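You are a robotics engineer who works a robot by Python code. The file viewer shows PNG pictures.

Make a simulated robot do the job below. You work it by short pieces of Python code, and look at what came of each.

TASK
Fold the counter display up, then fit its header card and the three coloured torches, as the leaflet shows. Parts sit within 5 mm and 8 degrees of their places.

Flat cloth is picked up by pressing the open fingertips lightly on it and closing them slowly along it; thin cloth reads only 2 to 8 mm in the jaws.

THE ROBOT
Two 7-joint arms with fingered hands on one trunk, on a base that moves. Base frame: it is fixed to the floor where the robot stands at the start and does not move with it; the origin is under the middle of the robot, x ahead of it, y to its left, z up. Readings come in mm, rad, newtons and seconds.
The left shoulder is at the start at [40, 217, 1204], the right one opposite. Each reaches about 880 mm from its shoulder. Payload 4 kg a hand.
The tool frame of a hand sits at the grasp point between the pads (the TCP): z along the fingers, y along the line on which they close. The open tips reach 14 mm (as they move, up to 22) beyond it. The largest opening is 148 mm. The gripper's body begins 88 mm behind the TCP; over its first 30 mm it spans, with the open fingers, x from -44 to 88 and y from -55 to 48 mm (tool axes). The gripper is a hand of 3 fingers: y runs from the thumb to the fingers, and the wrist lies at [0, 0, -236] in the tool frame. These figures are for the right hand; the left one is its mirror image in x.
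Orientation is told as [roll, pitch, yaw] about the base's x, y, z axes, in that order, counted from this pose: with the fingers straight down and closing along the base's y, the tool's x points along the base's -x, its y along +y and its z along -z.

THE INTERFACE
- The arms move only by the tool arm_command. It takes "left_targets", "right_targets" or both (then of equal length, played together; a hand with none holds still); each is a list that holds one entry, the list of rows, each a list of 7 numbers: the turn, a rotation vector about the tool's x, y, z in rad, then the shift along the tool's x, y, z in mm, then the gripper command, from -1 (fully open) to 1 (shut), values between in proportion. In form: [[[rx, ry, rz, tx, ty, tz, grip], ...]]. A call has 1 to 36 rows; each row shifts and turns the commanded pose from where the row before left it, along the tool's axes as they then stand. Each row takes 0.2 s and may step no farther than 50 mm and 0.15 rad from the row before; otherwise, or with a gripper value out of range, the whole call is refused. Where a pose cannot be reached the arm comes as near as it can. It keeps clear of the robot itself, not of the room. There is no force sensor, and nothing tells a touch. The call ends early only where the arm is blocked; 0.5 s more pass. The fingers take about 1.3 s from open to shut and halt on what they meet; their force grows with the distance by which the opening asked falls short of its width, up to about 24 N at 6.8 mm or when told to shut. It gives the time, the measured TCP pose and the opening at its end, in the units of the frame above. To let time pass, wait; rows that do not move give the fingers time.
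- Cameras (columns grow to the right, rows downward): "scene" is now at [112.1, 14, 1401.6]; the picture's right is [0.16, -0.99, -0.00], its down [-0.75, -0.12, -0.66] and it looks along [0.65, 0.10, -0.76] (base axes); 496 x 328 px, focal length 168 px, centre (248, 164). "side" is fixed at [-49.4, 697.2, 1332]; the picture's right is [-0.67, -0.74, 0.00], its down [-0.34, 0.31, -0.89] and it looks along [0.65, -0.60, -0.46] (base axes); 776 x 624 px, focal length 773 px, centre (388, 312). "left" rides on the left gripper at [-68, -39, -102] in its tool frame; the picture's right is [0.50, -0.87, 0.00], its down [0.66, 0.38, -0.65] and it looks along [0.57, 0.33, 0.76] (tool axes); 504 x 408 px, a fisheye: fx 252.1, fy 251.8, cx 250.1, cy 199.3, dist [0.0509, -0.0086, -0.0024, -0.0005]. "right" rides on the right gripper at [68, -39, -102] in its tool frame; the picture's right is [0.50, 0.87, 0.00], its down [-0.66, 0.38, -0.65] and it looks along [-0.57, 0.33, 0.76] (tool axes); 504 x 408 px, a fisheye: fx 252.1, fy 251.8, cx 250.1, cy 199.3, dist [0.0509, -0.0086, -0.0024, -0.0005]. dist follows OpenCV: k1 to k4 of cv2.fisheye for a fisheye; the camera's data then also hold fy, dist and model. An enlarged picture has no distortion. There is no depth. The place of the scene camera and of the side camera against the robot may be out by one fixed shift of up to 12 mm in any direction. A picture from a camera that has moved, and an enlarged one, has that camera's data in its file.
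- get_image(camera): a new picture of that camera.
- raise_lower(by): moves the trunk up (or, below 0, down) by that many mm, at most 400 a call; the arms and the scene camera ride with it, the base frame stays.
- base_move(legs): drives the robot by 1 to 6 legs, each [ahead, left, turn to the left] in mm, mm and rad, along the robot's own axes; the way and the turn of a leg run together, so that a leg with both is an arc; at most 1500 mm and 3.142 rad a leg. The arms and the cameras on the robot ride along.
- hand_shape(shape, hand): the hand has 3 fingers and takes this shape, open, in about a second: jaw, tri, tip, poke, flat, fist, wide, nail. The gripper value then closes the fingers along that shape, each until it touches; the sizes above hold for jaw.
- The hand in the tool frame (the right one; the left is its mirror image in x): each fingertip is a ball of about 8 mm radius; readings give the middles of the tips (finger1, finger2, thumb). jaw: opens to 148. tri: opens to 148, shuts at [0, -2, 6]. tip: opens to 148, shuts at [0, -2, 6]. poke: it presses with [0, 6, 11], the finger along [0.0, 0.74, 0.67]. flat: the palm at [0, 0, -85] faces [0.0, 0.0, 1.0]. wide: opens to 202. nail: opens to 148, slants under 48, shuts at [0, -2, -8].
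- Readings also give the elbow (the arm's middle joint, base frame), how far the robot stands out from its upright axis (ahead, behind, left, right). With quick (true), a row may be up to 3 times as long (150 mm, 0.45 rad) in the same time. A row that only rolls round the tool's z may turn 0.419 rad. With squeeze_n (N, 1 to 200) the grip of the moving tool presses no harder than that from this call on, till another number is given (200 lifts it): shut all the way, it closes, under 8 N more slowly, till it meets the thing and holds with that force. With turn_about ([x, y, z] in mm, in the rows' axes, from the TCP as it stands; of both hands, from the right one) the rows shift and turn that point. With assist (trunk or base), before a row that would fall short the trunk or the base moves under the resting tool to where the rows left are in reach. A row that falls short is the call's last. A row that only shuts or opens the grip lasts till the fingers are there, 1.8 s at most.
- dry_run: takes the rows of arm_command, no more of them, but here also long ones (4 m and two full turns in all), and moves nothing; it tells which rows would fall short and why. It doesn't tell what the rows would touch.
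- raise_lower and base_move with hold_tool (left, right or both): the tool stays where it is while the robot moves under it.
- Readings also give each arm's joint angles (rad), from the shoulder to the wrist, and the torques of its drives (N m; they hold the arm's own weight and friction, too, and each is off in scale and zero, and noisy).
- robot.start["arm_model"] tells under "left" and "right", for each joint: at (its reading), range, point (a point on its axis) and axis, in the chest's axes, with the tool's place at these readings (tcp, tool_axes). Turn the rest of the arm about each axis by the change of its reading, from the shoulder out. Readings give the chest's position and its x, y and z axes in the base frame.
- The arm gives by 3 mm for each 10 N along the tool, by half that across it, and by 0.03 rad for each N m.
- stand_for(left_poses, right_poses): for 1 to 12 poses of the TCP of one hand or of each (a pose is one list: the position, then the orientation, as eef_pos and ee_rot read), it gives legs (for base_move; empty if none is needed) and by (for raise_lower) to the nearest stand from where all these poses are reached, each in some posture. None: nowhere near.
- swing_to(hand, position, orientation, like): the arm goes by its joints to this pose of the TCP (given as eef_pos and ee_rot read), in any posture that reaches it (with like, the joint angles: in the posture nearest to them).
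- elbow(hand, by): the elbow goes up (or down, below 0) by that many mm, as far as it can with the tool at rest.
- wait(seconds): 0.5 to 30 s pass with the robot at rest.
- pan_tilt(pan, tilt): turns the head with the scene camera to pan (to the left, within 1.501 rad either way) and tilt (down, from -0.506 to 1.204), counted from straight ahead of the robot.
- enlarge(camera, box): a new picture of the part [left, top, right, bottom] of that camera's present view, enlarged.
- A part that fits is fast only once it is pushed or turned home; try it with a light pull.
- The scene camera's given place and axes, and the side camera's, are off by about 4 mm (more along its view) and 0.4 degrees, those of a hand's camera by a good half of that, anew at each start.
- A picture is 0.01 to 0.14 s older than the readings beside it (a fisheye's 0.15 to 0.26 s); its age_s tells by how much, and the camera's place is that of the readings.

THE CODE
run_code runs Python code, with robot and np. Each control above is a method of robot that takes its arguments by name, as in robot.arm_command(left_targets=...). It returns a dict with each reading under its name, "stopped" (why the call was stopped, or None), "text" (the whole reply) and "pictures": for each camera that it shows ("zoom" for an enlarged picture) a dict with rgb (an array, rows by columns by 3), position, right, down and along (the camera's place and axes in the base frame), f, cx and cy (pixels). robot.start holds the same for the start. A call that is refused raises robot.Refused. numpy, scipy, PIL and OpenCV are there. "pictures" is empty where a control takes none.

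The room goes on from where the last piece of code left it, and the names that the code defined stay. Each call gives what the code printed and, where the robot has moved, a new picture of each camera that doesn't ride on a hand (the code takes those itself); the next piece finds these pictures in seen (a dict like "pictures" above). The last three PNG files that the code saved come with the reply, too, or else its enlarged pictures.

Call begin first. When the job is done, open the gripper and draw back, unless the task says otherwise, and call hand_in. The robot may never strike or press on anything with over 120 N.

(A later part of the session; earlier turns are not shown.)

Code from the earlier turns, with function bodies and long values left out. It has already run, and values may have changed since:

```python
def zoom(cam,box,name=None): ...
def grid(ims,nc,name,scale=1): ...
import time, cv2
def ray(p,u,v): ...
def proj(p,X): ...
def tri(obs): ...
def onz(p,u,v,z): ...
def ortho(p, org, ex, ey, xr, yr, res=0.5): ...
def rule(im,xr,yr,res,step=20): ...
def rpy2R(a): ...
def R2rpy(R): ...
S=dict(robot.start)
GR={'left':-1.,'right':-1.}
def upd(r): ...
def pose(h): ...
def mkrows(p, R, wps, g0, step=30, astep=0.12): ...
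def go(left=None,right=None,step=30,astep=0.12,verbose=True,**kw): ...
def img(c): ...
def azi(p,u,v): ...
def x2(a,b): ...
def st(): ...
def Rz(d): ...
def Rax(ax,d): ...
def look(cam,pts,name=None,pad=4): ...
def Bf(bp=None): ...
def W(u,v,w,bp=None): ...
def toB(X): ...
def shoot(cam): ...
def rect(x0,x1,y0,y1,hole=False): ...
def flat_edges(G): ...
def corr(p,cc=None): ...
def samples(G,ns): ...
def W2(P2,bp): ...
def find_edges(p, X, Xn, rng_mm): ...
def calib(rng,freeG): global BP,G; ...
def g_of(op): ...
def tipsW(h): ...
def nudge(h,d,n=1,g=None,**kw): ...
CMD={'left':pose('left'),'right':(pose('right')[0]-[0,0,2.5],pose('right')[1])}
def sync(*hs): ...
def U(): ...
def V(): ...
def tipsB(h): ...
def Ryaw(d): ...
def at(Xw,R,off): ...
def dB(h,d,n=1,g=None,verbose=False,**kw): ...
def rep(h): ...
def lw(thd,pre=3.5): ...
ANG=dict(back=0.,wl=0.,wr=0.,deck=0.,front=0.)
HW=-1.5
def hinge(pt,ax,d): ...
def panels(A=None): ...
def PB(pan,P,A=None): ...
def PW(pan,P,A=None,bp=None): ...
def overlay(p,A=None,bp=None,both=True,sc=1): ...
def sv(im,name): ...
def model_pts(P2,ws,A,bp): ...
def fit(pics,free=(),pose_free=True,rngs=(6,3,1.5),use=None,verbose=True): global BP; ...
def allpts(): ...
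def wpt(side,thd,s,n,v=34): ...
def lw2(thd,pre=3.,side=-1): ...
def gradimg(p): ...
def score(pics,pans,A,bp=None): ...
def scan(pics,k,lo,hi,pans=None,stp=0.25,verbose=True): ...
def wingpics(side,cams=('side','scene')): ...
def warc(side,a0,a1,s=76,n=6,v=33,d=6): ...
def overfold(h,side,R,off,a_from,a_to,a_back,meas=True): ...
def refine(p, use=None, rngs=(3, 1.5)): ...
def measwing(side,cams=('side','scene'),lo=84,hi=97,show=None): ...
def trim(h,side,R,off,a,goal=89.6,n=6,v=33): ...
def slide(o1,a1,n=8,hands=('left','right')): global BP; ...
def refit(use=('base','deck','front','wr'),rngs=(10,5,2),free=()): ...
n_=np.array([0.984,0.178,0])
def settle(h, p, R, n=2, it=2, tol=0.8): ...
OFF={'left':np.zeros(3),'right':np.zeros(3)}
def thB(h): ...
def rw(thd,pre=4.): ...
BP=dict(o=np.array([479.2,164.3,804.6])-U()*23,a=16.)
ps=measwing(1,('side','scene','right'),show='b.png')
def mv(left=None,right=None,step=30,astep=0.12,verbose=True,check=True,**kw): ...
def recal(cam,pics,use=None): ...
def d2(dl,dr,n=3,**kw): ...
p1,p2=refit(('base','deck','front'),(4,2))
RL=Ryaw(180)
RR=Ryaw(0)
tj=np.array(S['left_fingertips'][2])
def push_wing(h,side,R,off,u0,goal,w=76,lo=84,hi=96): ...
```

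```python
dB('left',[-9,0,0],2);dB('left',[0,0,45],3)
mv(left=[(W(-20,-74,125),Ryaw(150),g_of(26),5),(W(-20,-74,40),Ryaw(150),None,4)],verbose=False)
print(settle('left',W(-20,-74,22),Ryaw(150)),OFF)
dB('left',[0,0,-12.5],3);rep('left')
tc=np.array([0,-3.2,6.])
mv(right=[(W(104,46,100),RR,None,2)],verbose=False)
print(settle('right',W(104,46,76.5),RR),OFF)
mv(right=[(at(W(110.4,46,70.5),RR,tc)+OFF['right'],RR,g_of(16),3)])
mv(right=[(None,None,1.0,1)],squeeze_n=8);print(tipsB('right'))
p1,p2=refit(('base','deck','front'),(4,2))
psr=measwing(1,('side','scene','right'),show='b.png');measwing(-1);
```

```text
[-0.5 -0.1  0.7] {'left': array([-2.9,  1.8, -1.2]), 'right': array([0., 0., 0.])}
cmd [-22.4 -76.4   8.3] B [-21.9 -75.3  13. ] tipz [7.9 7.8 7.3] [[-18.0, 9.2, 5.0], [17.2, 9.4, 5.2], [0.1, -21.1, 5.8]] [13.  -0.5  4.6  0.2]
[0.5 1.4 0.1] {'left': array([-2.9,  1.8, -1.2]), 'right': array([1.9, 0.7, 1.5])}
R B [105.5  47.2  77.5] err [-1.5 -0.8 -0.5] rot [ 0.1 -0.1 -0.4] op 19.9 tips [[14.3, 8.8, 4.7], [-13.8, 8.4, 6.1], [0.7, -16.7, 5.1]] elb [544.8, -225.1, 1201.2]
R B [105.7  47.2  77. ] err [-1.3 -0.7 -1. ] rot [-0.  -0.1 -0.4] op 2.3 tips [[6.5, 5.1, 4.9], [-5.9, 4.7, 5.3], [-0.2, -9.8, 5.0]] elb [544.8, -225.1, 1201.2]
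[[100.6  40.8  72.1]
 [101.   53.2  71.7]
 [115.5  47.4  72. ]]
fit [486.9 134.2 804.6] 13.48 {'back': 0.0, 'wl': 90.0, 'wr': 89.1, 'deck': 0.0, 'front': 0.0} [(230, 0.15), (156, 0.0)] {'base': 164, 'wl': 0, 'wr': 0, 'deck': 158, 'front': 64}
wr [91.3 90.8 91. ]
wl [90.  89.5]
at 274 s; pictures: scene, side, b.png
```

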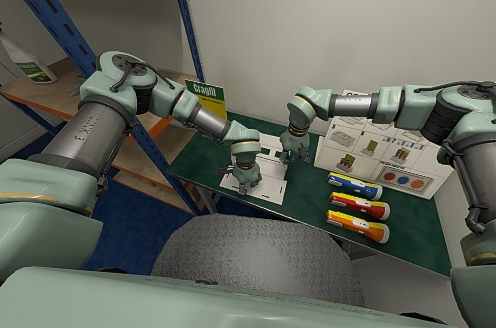

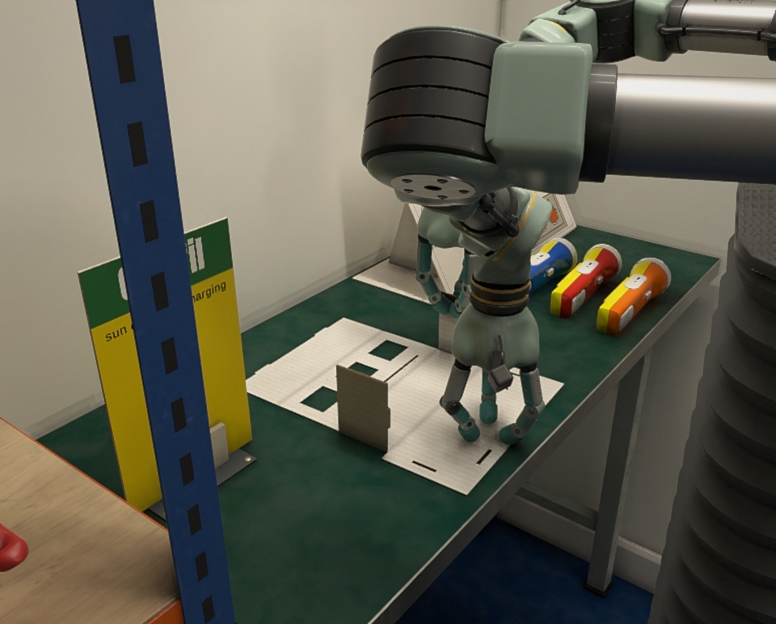

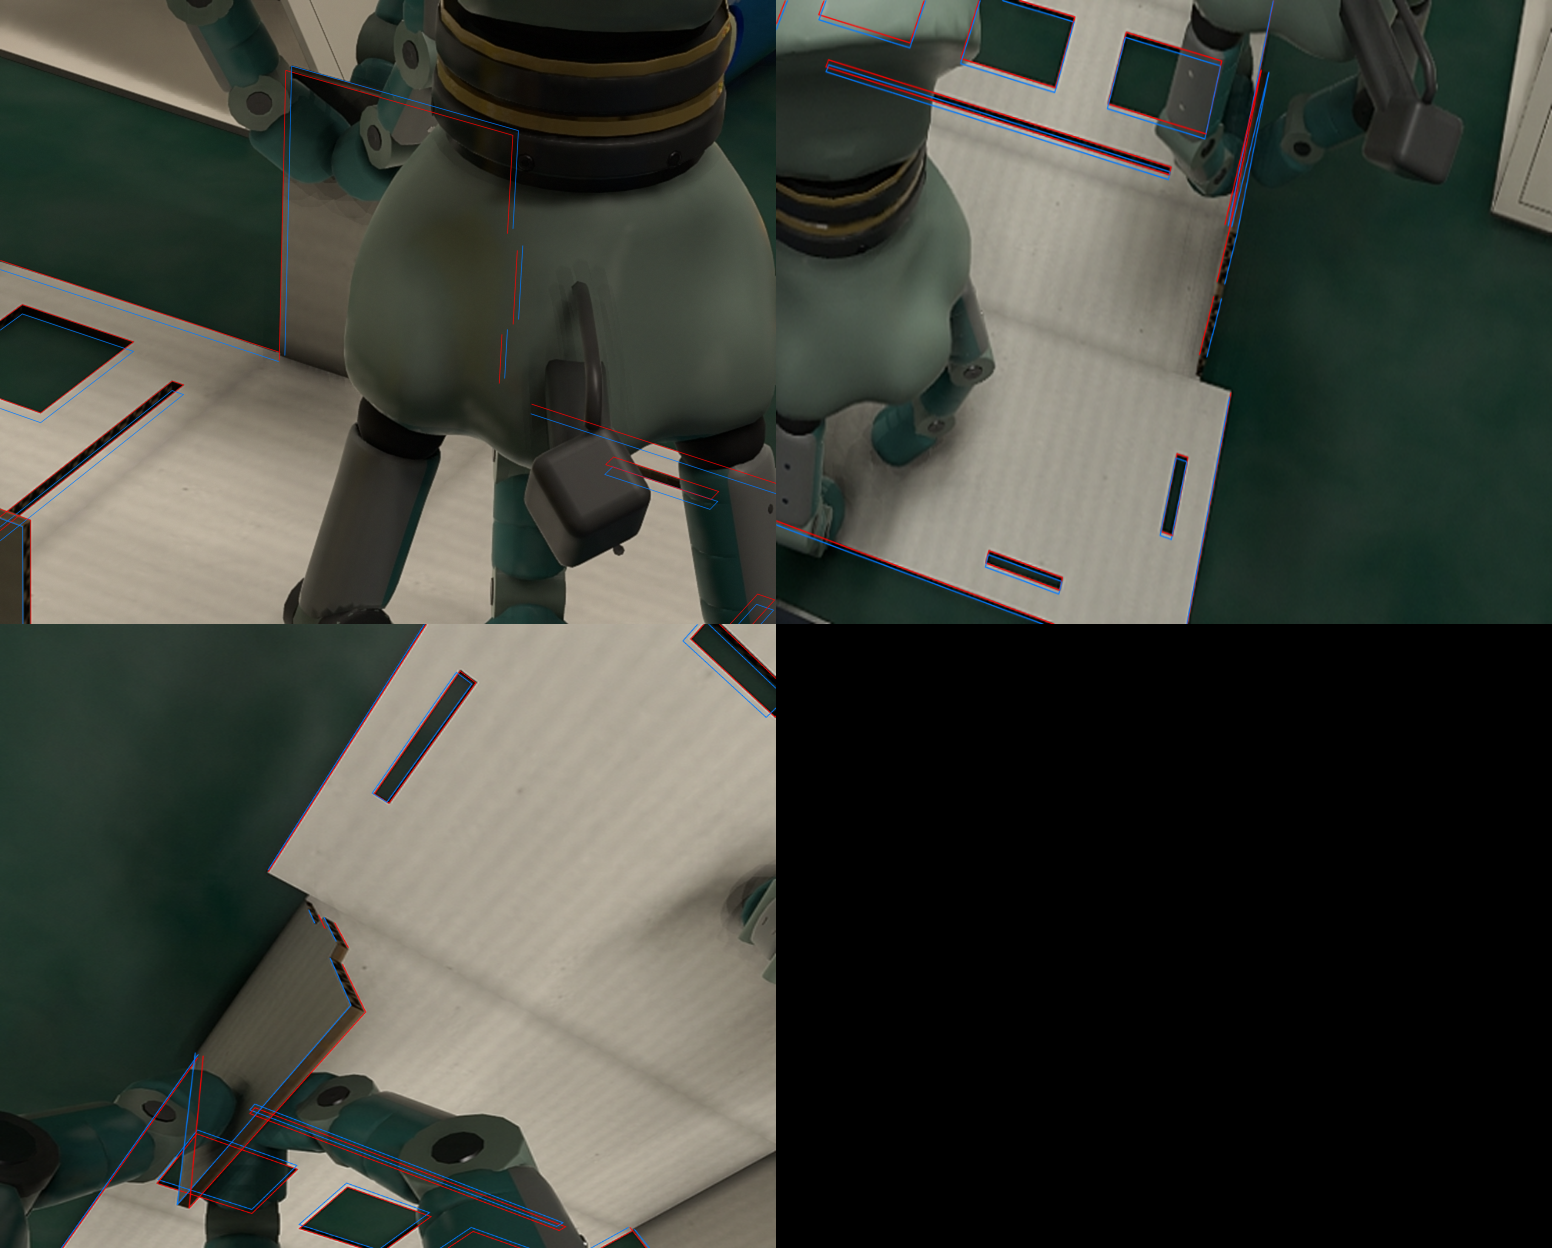

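```python
dB('right',[1.2,0,0])
tc=np.array([0,-2.5,5.1])
c0=CMD['right'][0]+RR@tc
t_,s_=47.3,73.5
def Pphi(f):
    f=np.radians(f);return np.array([0,t_*np.cos(f)-s_*np.sin(f),HW+t_*np.sin(f)+s_*np.cos(f)])
def backwp(f,d=(0,0,0)):
    R=Rax(U(),30*f/90)@RR
    return (c0+Bf()@(Pphi(f)-Pphi(0)+np.array(d,float))-R@tc,R)
ims=[]
for a0,a1 in((0,25),(25,55)):
    mv(right=[backwp(f) for f in np.arange(a0+2.5,a1+.1,2.5)])
    ANG['back']=a1
    p1=look('side',allpts(),None,8);p2=look('scene',allpts(),None,6)
    fit([p1,p2],use=['base'],rngs=(5,2))
    scan([p1,p2],'back',a1-14,a1+6,pans=['wl','wr'],stp=0.5);scan([p1,p2],'deck',-30,5,pans=['deck'],stp=0.5);scan([p1,p2],'front',-10,5,stp=0.5)
    ims+=[overlay(p1),cv2.resize(overlay(p2,sc=2),(776,624))]
    if ANG['back']<a1-8:break
grid(ims,2,'a.png')
```

```text
R B [106.9  13.   89.8] err [-1.1  1.4 -1.3] rot [ 0.1 -0.1  0. ] op 3.3 tips [[6.1, 4.2, 5.0], [-6.9, 4.5, 5.4], [-0.2, -9.8, 5.0]] elb [549.5, -236.4, 1216.9]
fit [481.9 127.2 804.6] 10.62 {'back': 25.0, 'wl': 90.0, 'wr': 91.1, 'deck': 0.0, 'front': 0.0} [(29, 0.2), (84, 0.19)] {'base': 113, 'wl': 0, 'wr': 0, 'deck': 0, 'front': 0}
back [(14.0, 0.273), (23.0, 0.222), (18.0, 0.21)]
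deck [(-3.5, 0.13), (-2.5, 0.13), (-10.5, 0.115)]
front [(2.5, 0.391), (-2.5, 0.142)]
at 277 s; pictures: scene, side, a.png
```

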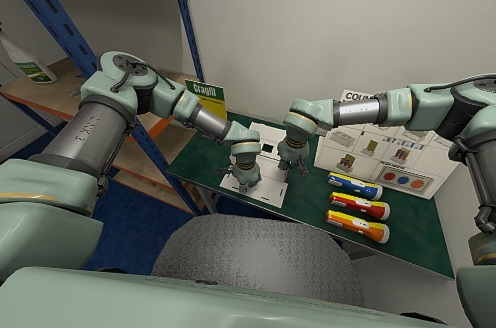

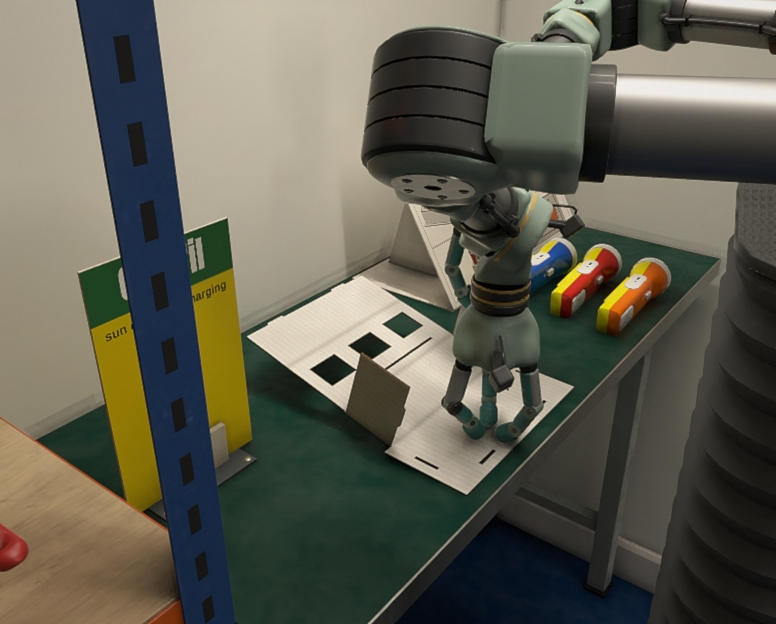

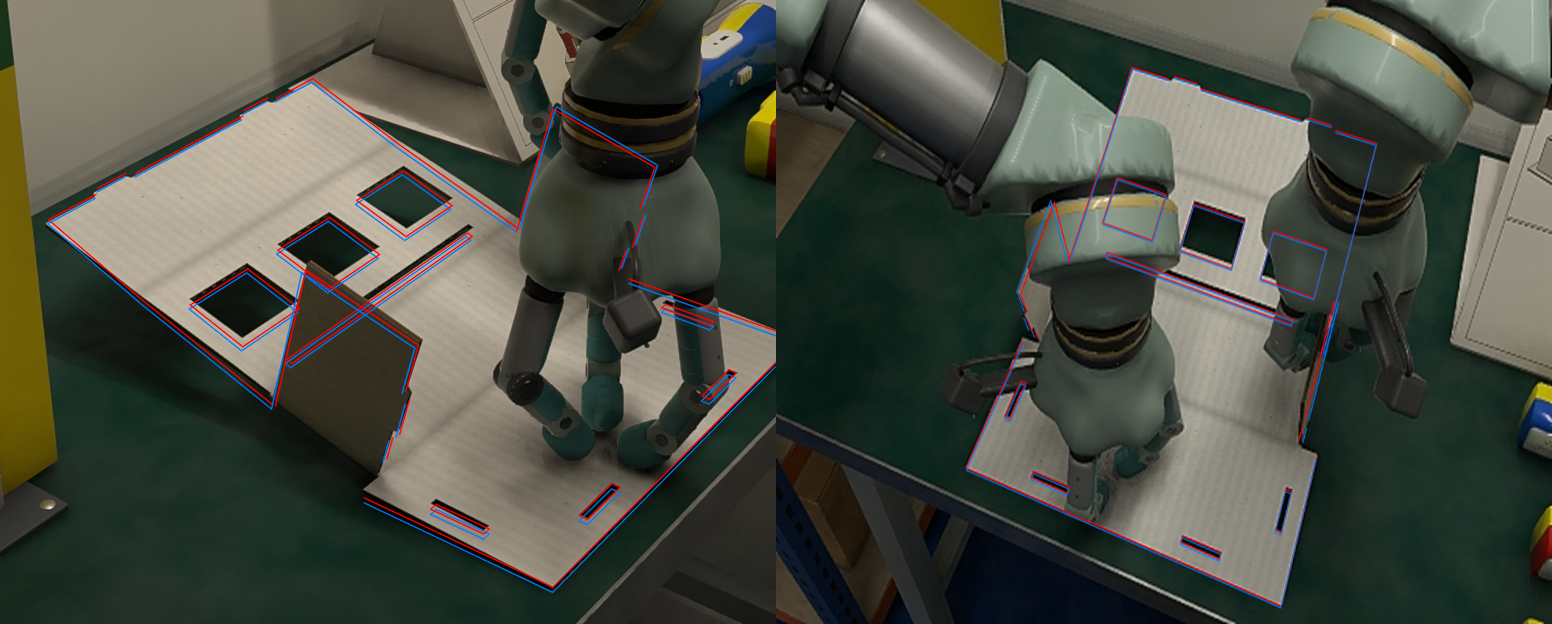

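```python
mv(right=[backwp(f) for f in (22.5,20,17.5,15,12.5,10)],verbose=False)
mv(right=[(None,None,g_of(36),1)],verbose=False)
dB('right',[0,0,45],3)
dB('left',[0,0,30],2)
ANG.update(back=2,deck=0,front=0)
p1=look('side',allpts(),None,8);p2=look('scene',allpts(),None,6)
fit([p1,p2],use=['base'],rngs=(8,4,2))
scan([p1,p2],'back',-1,10,stp=0.25);fit([p1,p2],['back','deck','front'],use=['base','deck','front'],rngs=(4,2))
measwing(-1);measwing(1,('side','scene','right'))
print('edge v at u=0,-100,100',[ -104-(W(u,-104,0)@n_-373) for u in(0,-100,100)])
grid([overlay(p1),cv2.resize(overlay(p2,sc=2),(776,624))],2,'a.png')
```

```text
fit [484.6 130.9 804.6] 12.16 {'back': 2.0, 'wl': 90.0, 'wr': 91.1, 'deck': 0.0, 'front': 0.0} [(96, 0.11), (108, 0.01)] {'base': 204, 'wl': 0, 'wr': 0, 'deck': 0, 'front': 0}
back [(0.0, 0.358), (0.5, 0.349), (4.0, 0.179)]
fit [484.6 131.  804.6] 12.17 {'back': 0.1, 'wl': 90.0, 'wr': 91.1, 'deck': -0.4, 'front': 0.7} [(262, 0.13), (194, 0.0)] {'base': 204, 'wl': 0, 'wr': 0, 'deck': 175, 'front': 77}
wl [89.8 89.7]
wr [91.  91.  91.2]
edge v at u=0,-100,100 [np.float64(-127.22901070740727), np.float64(-123.87977531292097), np.float64(-130.57824610189357)]
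at 282 s; pictures: scene, side, a.png
```

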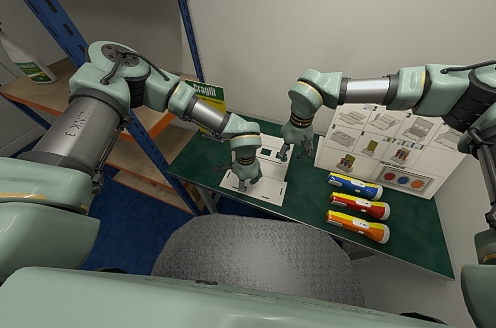

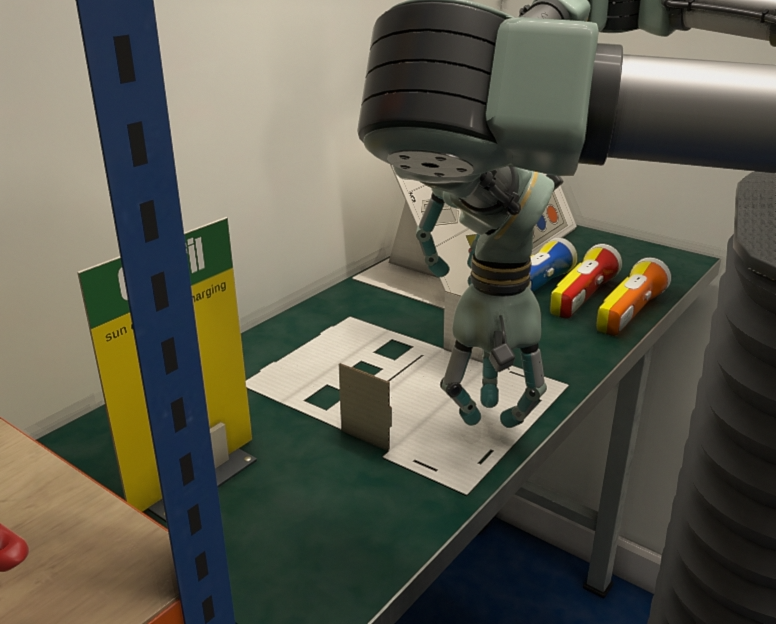

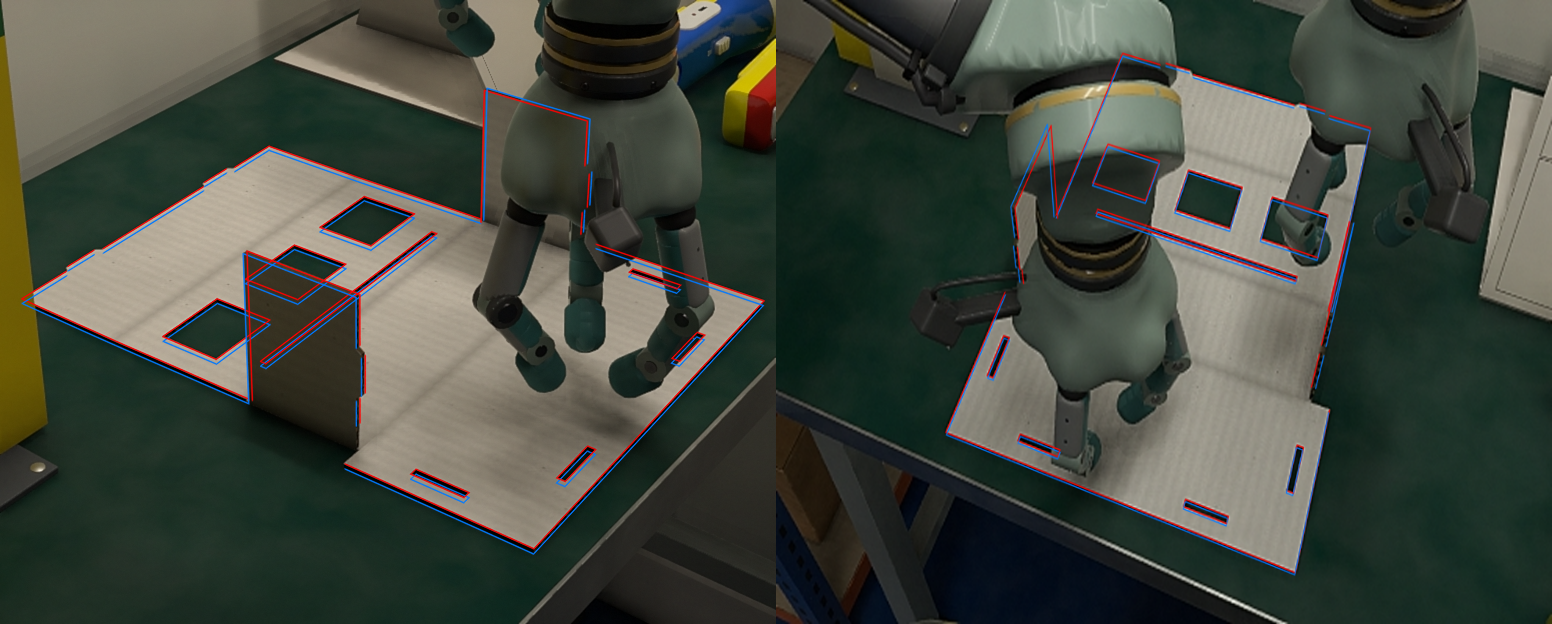

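```python
RL=Rax(U(),8)@Ryaw(150)
mid=np.array([35.5,-20.5,6.])*np.array([1,1,1])
print((Bf().T@RL@np.array([[-71,41,6],[71,41,6],[0,-82,6.]]).T).T)
mv(left=[(W(-16,-72,60),RL,-1,4)],verbose=False)
tb=tipsB('left');print(tb)
i2=np.argsort(tb[:,1])[1:];mid=np.array(S['left_fingertips'])[i2].mean(0)
print(settle('left',at(W(-16,-31,16),RL,mid),RL));print(tipsB('left'))
dB('left',[0,0,-9],3);rep('left')
dB('left',[0,0,-4],2);rep('left')
dB('left',[0,0,-4],2);rep('left');print(tipsB('left'))
p1=look('side',allpts(),None,8);p2=look('scene',allpts(),None,6)
fit([p1,p2],use=['base','deck','front'],rngs=(4,2))
grid([overlay(p1),cv2.resize(overlay(p2,sc=2),(776,624))],2,'a.png')
```

```text
[[  0.  -80.4 -17.4]
 [ 71.   41.4  -0.2]
 [-71.   41.4  -0.2]]
[[ -15.9 -146.6   41.2]
 [  53.1  -27.9   57.5]
 [ -85.2  -27.8   58.3]]
[-1.2 -0.   1. ]
[[ -16.7 -153.2   -0.2]
 [  55.1  -30.    17. ]
 [ -86.8  -30.8   16.5]]
cmd [-18.  -72.3   8.2] B [-15.9 -72.9   8. ] tipz [-9.6  7.6  7.1] [[-72.3, 41.2, 6.1], [71.3, 41.1, 6.1], [-0.4, -81.3, 6.6]] [16.1  0.4  6.2  0.8]
cmd [-18.  -72.3   4.2] B [-16.1 -70.    5.8] tipz [-11.9   5.6   4.9] [[-72.3, 41.2, 6.1], [71.3, 41.1, 6.1], [-0.4, -81.3, 6.6]] [15.5  1.   5.7  1.1]
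cmd [-18.  -72.3   0.2] B [-14.9 -70.3   4.6] tipz [-13.6   4.6   4.6] [[-72.3, 41.2, 6.1], [71.3, 41.1, 6.1], [0.9, -83.0, 6.3]] [13.5  0.3  4.   0.3]
[[ -15.3 -151.8  -13.6]
 [  56.3  -28.6    4.6]
 [ -86.4  -27.7    4.6]]
fit [484.6 130.9 804.6] 12.17 {'back': 0.1, 'wl': 89.9, 'wr': 91.2, 'deck': -0.4, 'front': 0.7} [(235, 0.14), (186, 0.02)] {'base': 150, 'wl': 0, 'wr': 0, 'deck': 176, 'front': 95}
at 288 s; pictures: scene, side, a.png
```

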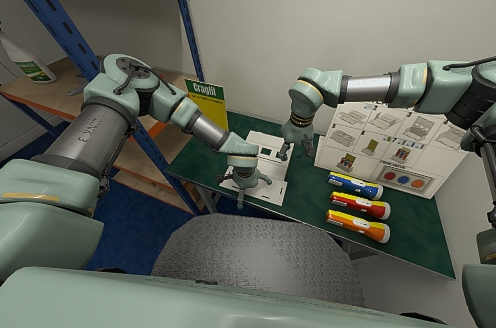

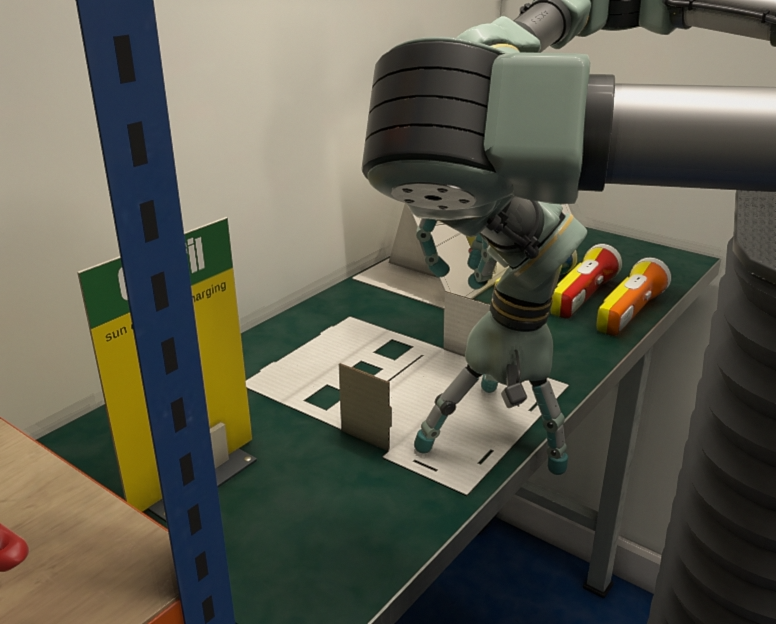

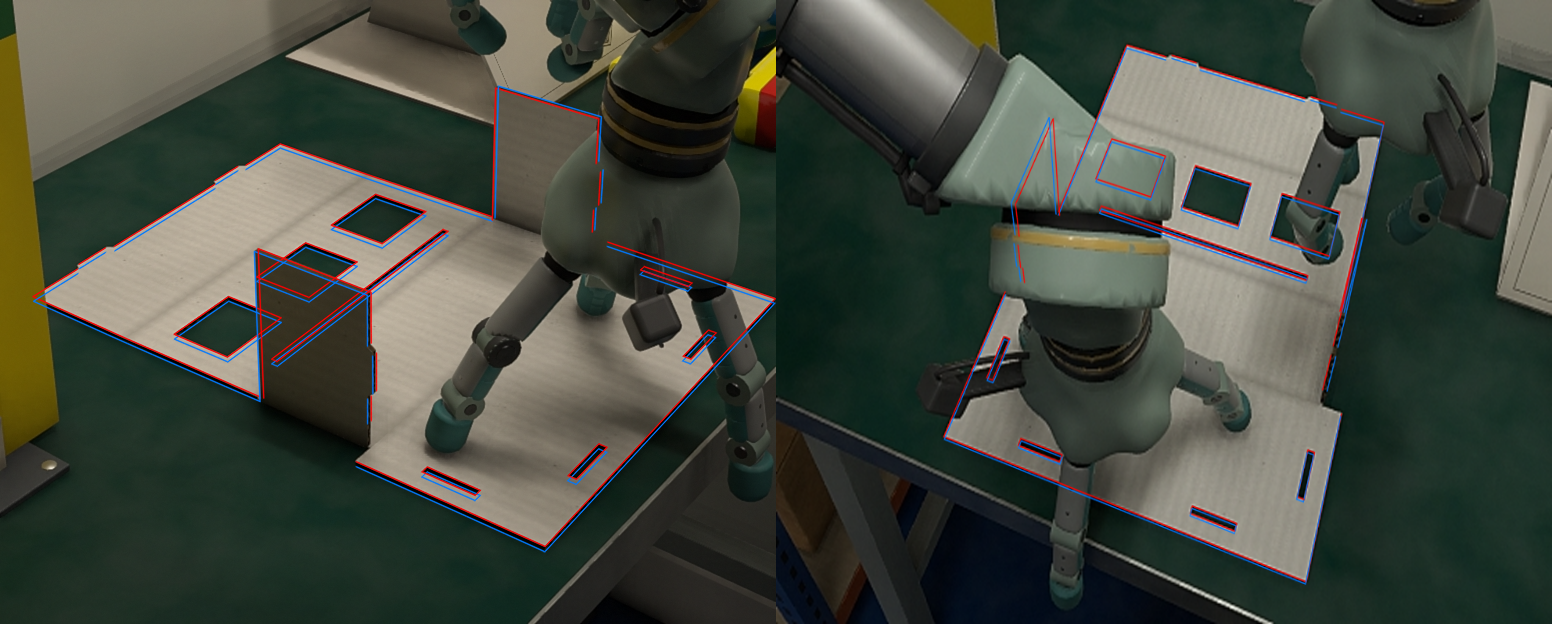

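```python
dB('left',[0,0,-3.5],2);rep('left')
RR=Ryaw(0)
mv(right=[(W(104,48,110),RR,g_of(36),2)],verbose=False)
print(settle('right',W(104,48,77),RR),OFF)
mv(right=[(at(W(110.4,48,71),RR,tc)+OFF['right'],RR,g_of(16),3)],verbose=False)
mv(right=[(None,None,1.0,1)],squeeze_n=12,verbose=False);tb=tipsB('right');print(tb)
t_,s_=tb[2,1],tb[2,2]-HW
c0=CMD['right'][0]+RR@tc
def state(a1,lo=14,hi=6):
    ANG['back']=a1
    p1=look('side',allpts(),None,8);p2=look('scene',allpts(),None,6)
    fit([p1,p2],use=['base'],rngs=(5,2))
    scan([p1,p2],'back',a1-lo,a1+hi,pans=['wl','wr'],stp=0.5);scan([p1,p2],'deck',-30,5,pans=['deck'],stp=0.5);scan([p1,p2],'front',-10,5,stp=0.5)
    return [overlay(p1),cv2.resize(overlay(p2,sc=2),(776,624))]
ims=[]
for a0,a1 in((0,20),(20,45)):
    mv(right=[backwp(f) for f in np.arange(a0+2.5,a1+.1,2.5)]);rep('right')
    ims+=state(a1)
    if ANG['back']<a1-7:break
grid(ims,2,'a.png')
```

```text
cmd [-18.1 -72.4  -3.3] B [-15.2 -71.    3.8] tipz [-15.9   4.1   4.3] [[-71.0, 41.6, 6.7], [71.0, 40.4, 6.3], [0.9, -83.0, 6.3]] [11.3  0.8  3.  -0.8]
[-0.7 -1.3 -1.3] {'left': array([-1.4,  2.8,  0.8]), 'right': array([-0.5, -0.6, -1.4])}
[[101.3  41.1  69. ]
 [101.4  53.2  69.7]
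 [115.1  46.5  69.3]]
R B [107.9  22.1  84.5] err [-0.5  2.3 -1.8] rot [ 0.3  0.4 -0.1] op 1.2 tips [[5.9, 4.0, 5.1], [-5.3, 4.7, 5.1], [0.3, -10.0, 6.1]] elb [548.1, -241.2, 1210.9]
cmd [108.4  19.8  86.3] B [107.9  22.1  84.5] tipz [78.8 80.1 78.3] [[5.9, 4.0, 5.1], [-5.3, 4.7, 5.1], [0.3, -10.0, 6.1]] [16.3 -2.2  6.6  2.4]
fit [484.8 130.8 804.6] 12.11 {'back': 20.0, 'wl': 89.9, 'wr': 91.2, 'deck': -0.4, 'front': 0.7} [(65, 0.12), (81, 0.0)] {'base': 146, 'wl': 0, 'wr': 0, 'deck': 0, 'front': 0}
back [(17.5, 0.267)]
deck [(1.5, 0.366), (-14.0, 0.15), (-17.5, 0.137)]
front [(-1.0, 0.437), (0.5, 0.42), (-3.0, 0.386)]
R B [107.3 -15.   87.1] err [-1.   2.6  0.4] rot [ 0.3 -0.  -0.3] op 0.8 tips [[5.2, 2.4, 6.3], [-6.5, 3.4, 5.5], [0.3, -10.0, 6.1]] elb [547.7, -232.4, 1191.0]
cmd [108.2 -17.6  86.7] B [107.3 -15.   87.1] tipz [79.6 83.5 81.1] [[5.2, 2.4, 6.3], [-6.5, 3.4, 5.5], [0.3, -10.0, 6.1]] [12.9 -2.9  5.2  3.4]
fit [484.6 130.8 804.6] 12.0 {'back': 45.0, 'wl': 89.9, 'wr': 91.2, 'deck': 1.5, 'front': -1.0} [(57, 0.13), (44, 0.01)] {'base': 101, 'wl': 0, 'wr': 0, 'deck': 0, 'front': 0}
back [(41.5, 0.294), (49.5, 0.182), (47.5, 0.171)]
deck [(0.0, 0.418), (-24.5, 0.2)]
front [(0.5, 0.421)]
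at 300 s; pictures: scene, side, a.png
```

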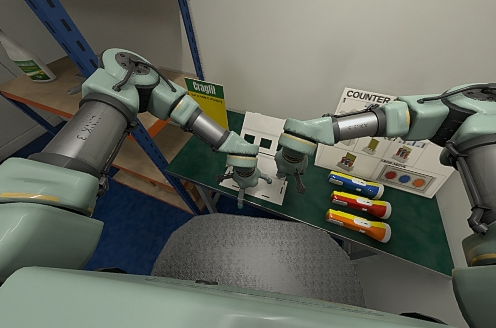

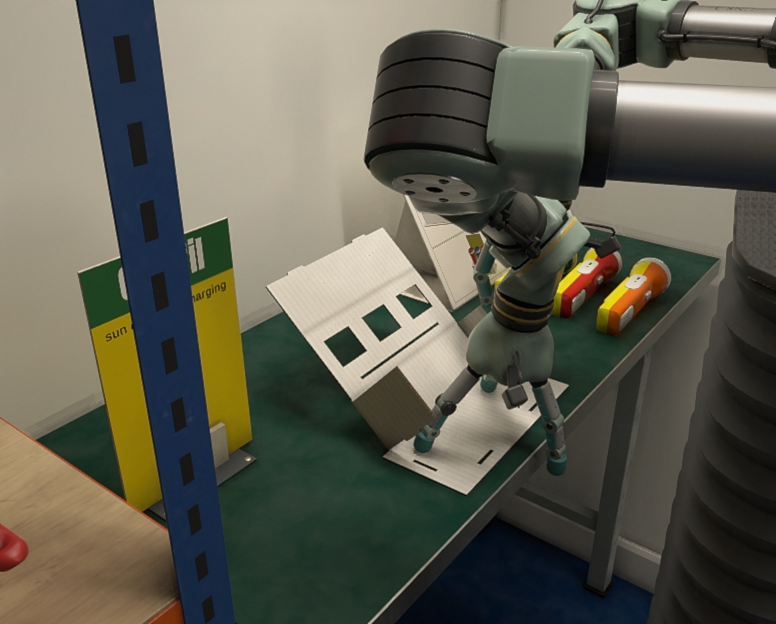

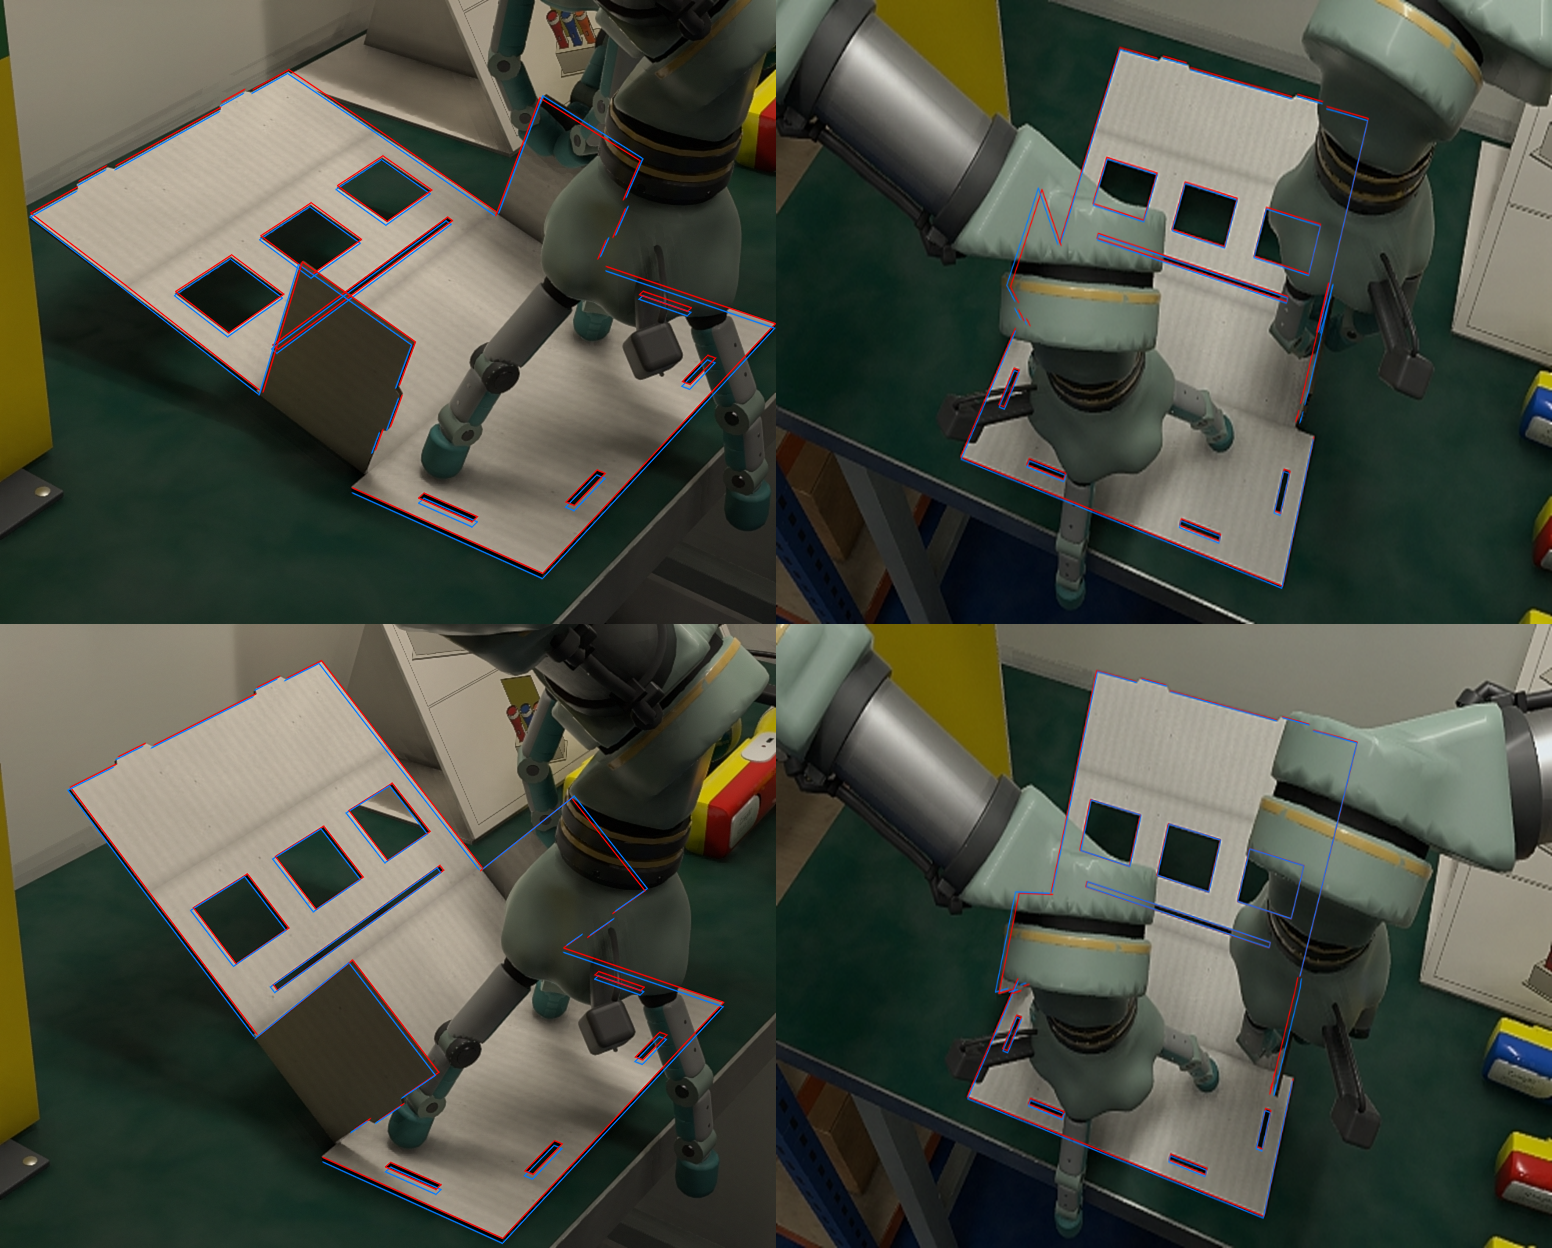

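```python
ims=[]
for a0,a1 in((45,65),(65,82.5)):
    mv(right=[backwp(f) for f in np.arange(a0+2.5,a1+.1,2.5)]);rep('right')
    ims+=state(a1)
    if ANG['back']<a1-8:break
grid(ims,2,'a.png')
def slotpics(side,cams):
    pts=[W(side*u,v,w) for u in(95,130) for v in(-95,-15) for w in(0,25)]
    return [look(c,pts) for c in cams]
upd(robot.wait(seconds=0.5))
ps=slotpics(-1,('side','left'))+slotpics(1,('scene','right'))
grid([cv2.resize(overlay(p,sc=2),(700,600)) for p in ps],2,'b.png')
```

```text
R B [107.9 -45.   75.8] err [-0.2  0.2  0.2] rot [ 0.5  0.2 -0.2] op 1.4 tips [[6.3, 2.5, 6.3], [-6.5, 3.4, 5.5], [0.3, -10.0, 6.1]] elb [542.4, -221.2, 1145.4]
cmd [108.1 -45.1  75.6] B [107.9 -45.   75.8] tipz [67.6 73.2 70. ] [[6.3, 2.5, 6.3], [-6.5, 3.4, 5.5], [0.3, -10.0, 6.1]] [12.5 -2.7  4.9  3.2]
fit [484.6 130.7 804.6] 11.91 {'back': 65.0, 'wl': 89.9, 'wr': 91.2, 'deck': 0.0, 'front': 0.5} [(41, 0.09), (31, 0.01)] {'base': 72, 'wl': 0, 'wr': 0, 'deck': 0, 'front': 0}
back [(62.0, 0.282)]
deck [(-0.5, 0.394), (-24.5, 0.219), (-23.0, 0.218)]
front [(3.5, 0.402), (1.0, 0.364), (-8.0, 0.209)]
right hand would fall short: row 2, 3, 4, 5, 6 (row 2: joint 5, 7 at its end (1 is at the shoulder); short by 5.0 mm and 0.017 rad; another posture of the arm reaches the last pose; with assist the robot looks for a place from which the rows are in reach)
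right fingertips at the last pose, as now bent (base frame): [[440.0, 14.0, 855.0], [450.0, 16.0, 861.0], [448.0, 3.0, 858.0]]
Traceback (most recent call last):
  File "code57", line 4, in <module>
    mv(right=[backwp(f) for f in np.arange(a0+2.5,a1+.1,2.5)]);rep('right')
    ~~^^^^^^^^^^^^^^^^^^^^^^^^^^^^^^^^^^^^^^^^^^^^^^^^^^^^^^^^
  File "code47", line 13, in mv
    if 'every row is in reach' not in t: print(t);raise RuntimeError('out of reach')
                                                  ^^^^^^^^^^^^^^^^^^^^^^^^^^^^^^^^^^
RuntimeError: out of reach
at 302 s; pictures: scene, side, 897_zoom.png, 899_zoom.png
```

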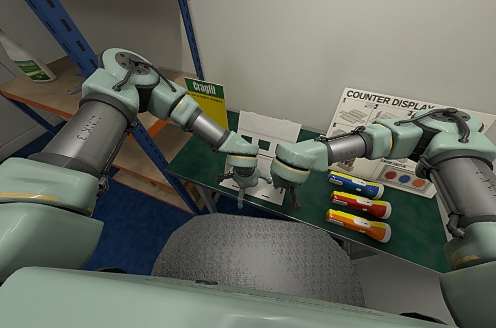

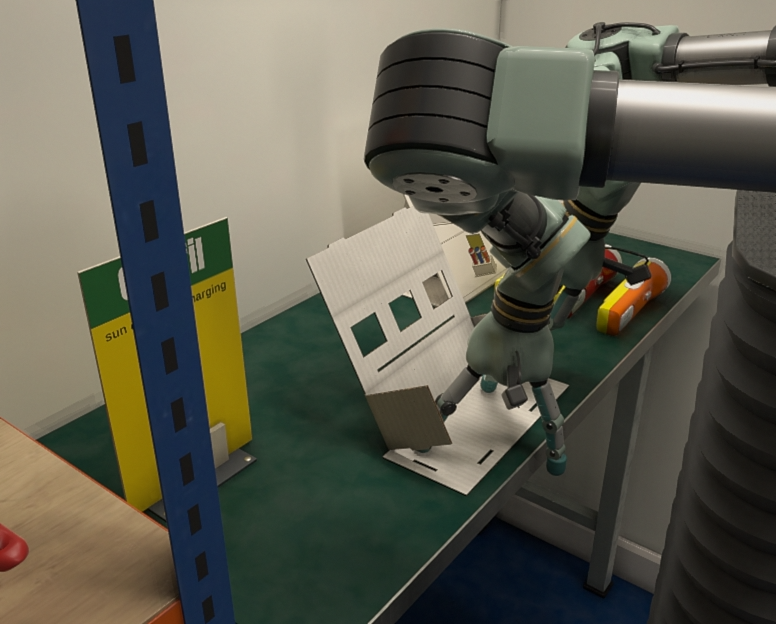

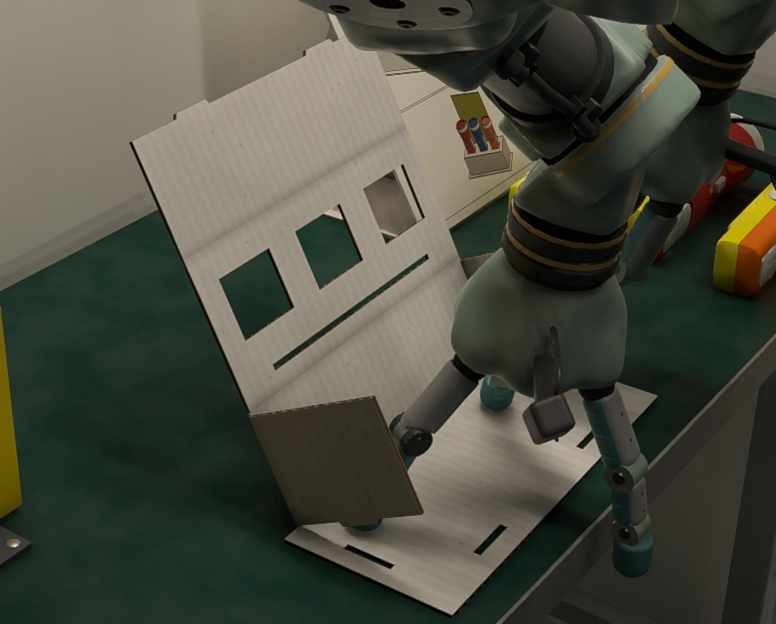

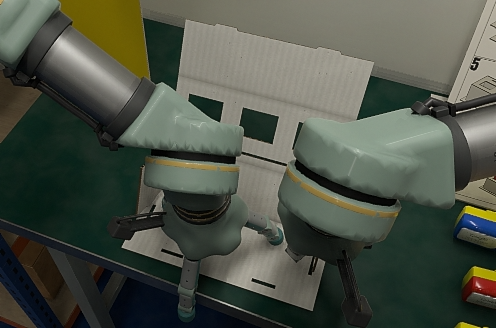

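```python
st()
def dry(h,w,step=30,astep=0.12):
    rows=mkrows(*CMD[h],w,GR[h],step,astep)[0]
    t=robot.dry_run(**{h+'_targets':[rows]})['text'];return t.split('\n')[0]
for be in(21.7,18,15,12):
    def backwp(f,d=(0,0,0),be=be):
        R=Rax(U(),21.7+(be-21.7)*min(1,(f-65)/20))@RR
        return (c0+Bf()@(Pphi(f)-Pphi(0)+np.array(d,float))-R@tc,R)
    print(be,dry('right',[backwp(f) for f in np.arange(67.5,100,2.5)]))
```

```text
left [412.2 131.8 808. ] [ -4.7   8.  161.7] elbow [299.1, 333.4, 1204.8] q [1.648, 0.237, -2.231, 2.002, -2.306, 1.14, 2.431]
right [463.1  15.9 880.4] [  0.2 -22.2  11.9] elbow [542.4, -221.2, 1145.4] q [1.435, 0.391, -1.791, 2.258, -2.85, 2.032, 3.033]
[56.1, -84.3, 0.443] [487.0, 276.0, 349.0, 396.0] [58.2, -86.2, 1197.5]
21.7 right hand would fall short: row 4, 7, 10, 13 (row 4: joint 5, 7 at its end (1 is at the shoulder); short by 6.0 mm and 0.017 rad; another posture of the arm reaches the last pose; with assist the robot looks for a place from which the rows are in reach)
18 right hand would fall short: row 13 (row 13: joint 5, 7 at its end (1 is at the shoulder); short by 6.0 mm and 0.017 rad; another posture of the arm reaches the last pose; with assist the robot looks for a place from which the rows are in reach)
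15 every row is in reach
12 every row is in reach
at 302 s; pictures: scene, side
```

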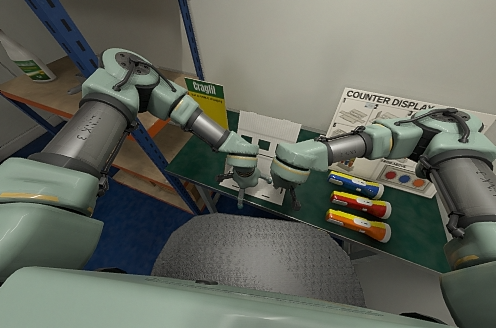

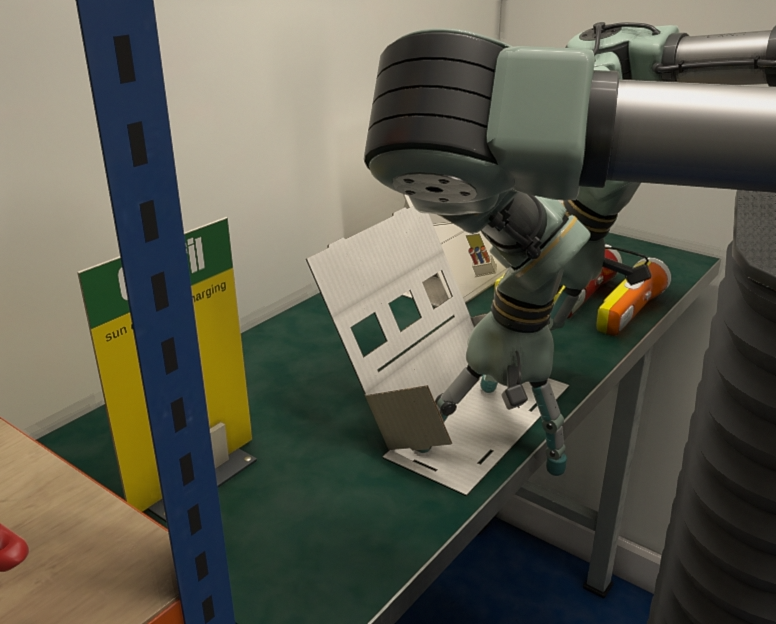

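```python
def backwp(f,d=(0,0,0),be=14):
    R=Rax(U(),21.7+(be-21.7)*min(1,(f-65)/17.5))@RR
    return (c0+Bf()@(Pphi(f)-Pphi(0)+np.array(d,float))-R@tc,R)
mv(right=[backwp(f) for f in np.arange(67.5,82.6,2.5)]);rep('right')
ims=state(82)
grid(ims,2,'a.png')
def slotpics(side,cams):
    pts=[W(side*u,v,w) for u in(95,130) for v in(-95,-15) for w in(0,25)]
    return [look(c,pts) for c in cams]
upd(robot.wait(seconds=0.5))
ps=slotpics(-1,('side','left'))+slotpics(1,('scene','right'))
grid([cv2.resize(overlay(p,sc=2),(700,600)) for p in ps],2,'b.png')
```

```text
R B [108.4 -62.   60.3] err [0.5 1.9 1.2] rot [ 0.7  0.1 -0.1] op 1.4 tips [[6.3, 2.5, 6.3], [-6.5, 3.4, 5.5], [0.3, -10.0, 6.1]] elb [541.4, -228.0, 1127.4]
cmd [108.  -63.9  59.1] B [108.4 -62.   60.3] tipz [52.6 56.6 54.3] [[6.3, 2.5, 6.3], [-6.5, 3.4, 5.5], [0.3, -10.0, 6.1]] [12.4 -1.7  4.7  3.1]
fit [484.6 130.8 804.6] 11.94 {'back': 82.0, 'wl': 89.9, 'wr': 91.2, 'deck': -0.5, 'front': 3.5} [(29, 0.07), (28, 0.01)] {'base': 57, 'wl': 0, 'wr': 0, 'deck': 0, 'front': 0}
back [(79.0, 0.244), (84.0, 0.189), (85.5, 0.189)]
deck [(-0.5, 0.303), (1.5, 0.28), (-20.5, 0.147)]
front [(0.0, 0.416), (-9.5, 0.138)]
at 304 s; pictures: scene, side, a.png, b.png
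```

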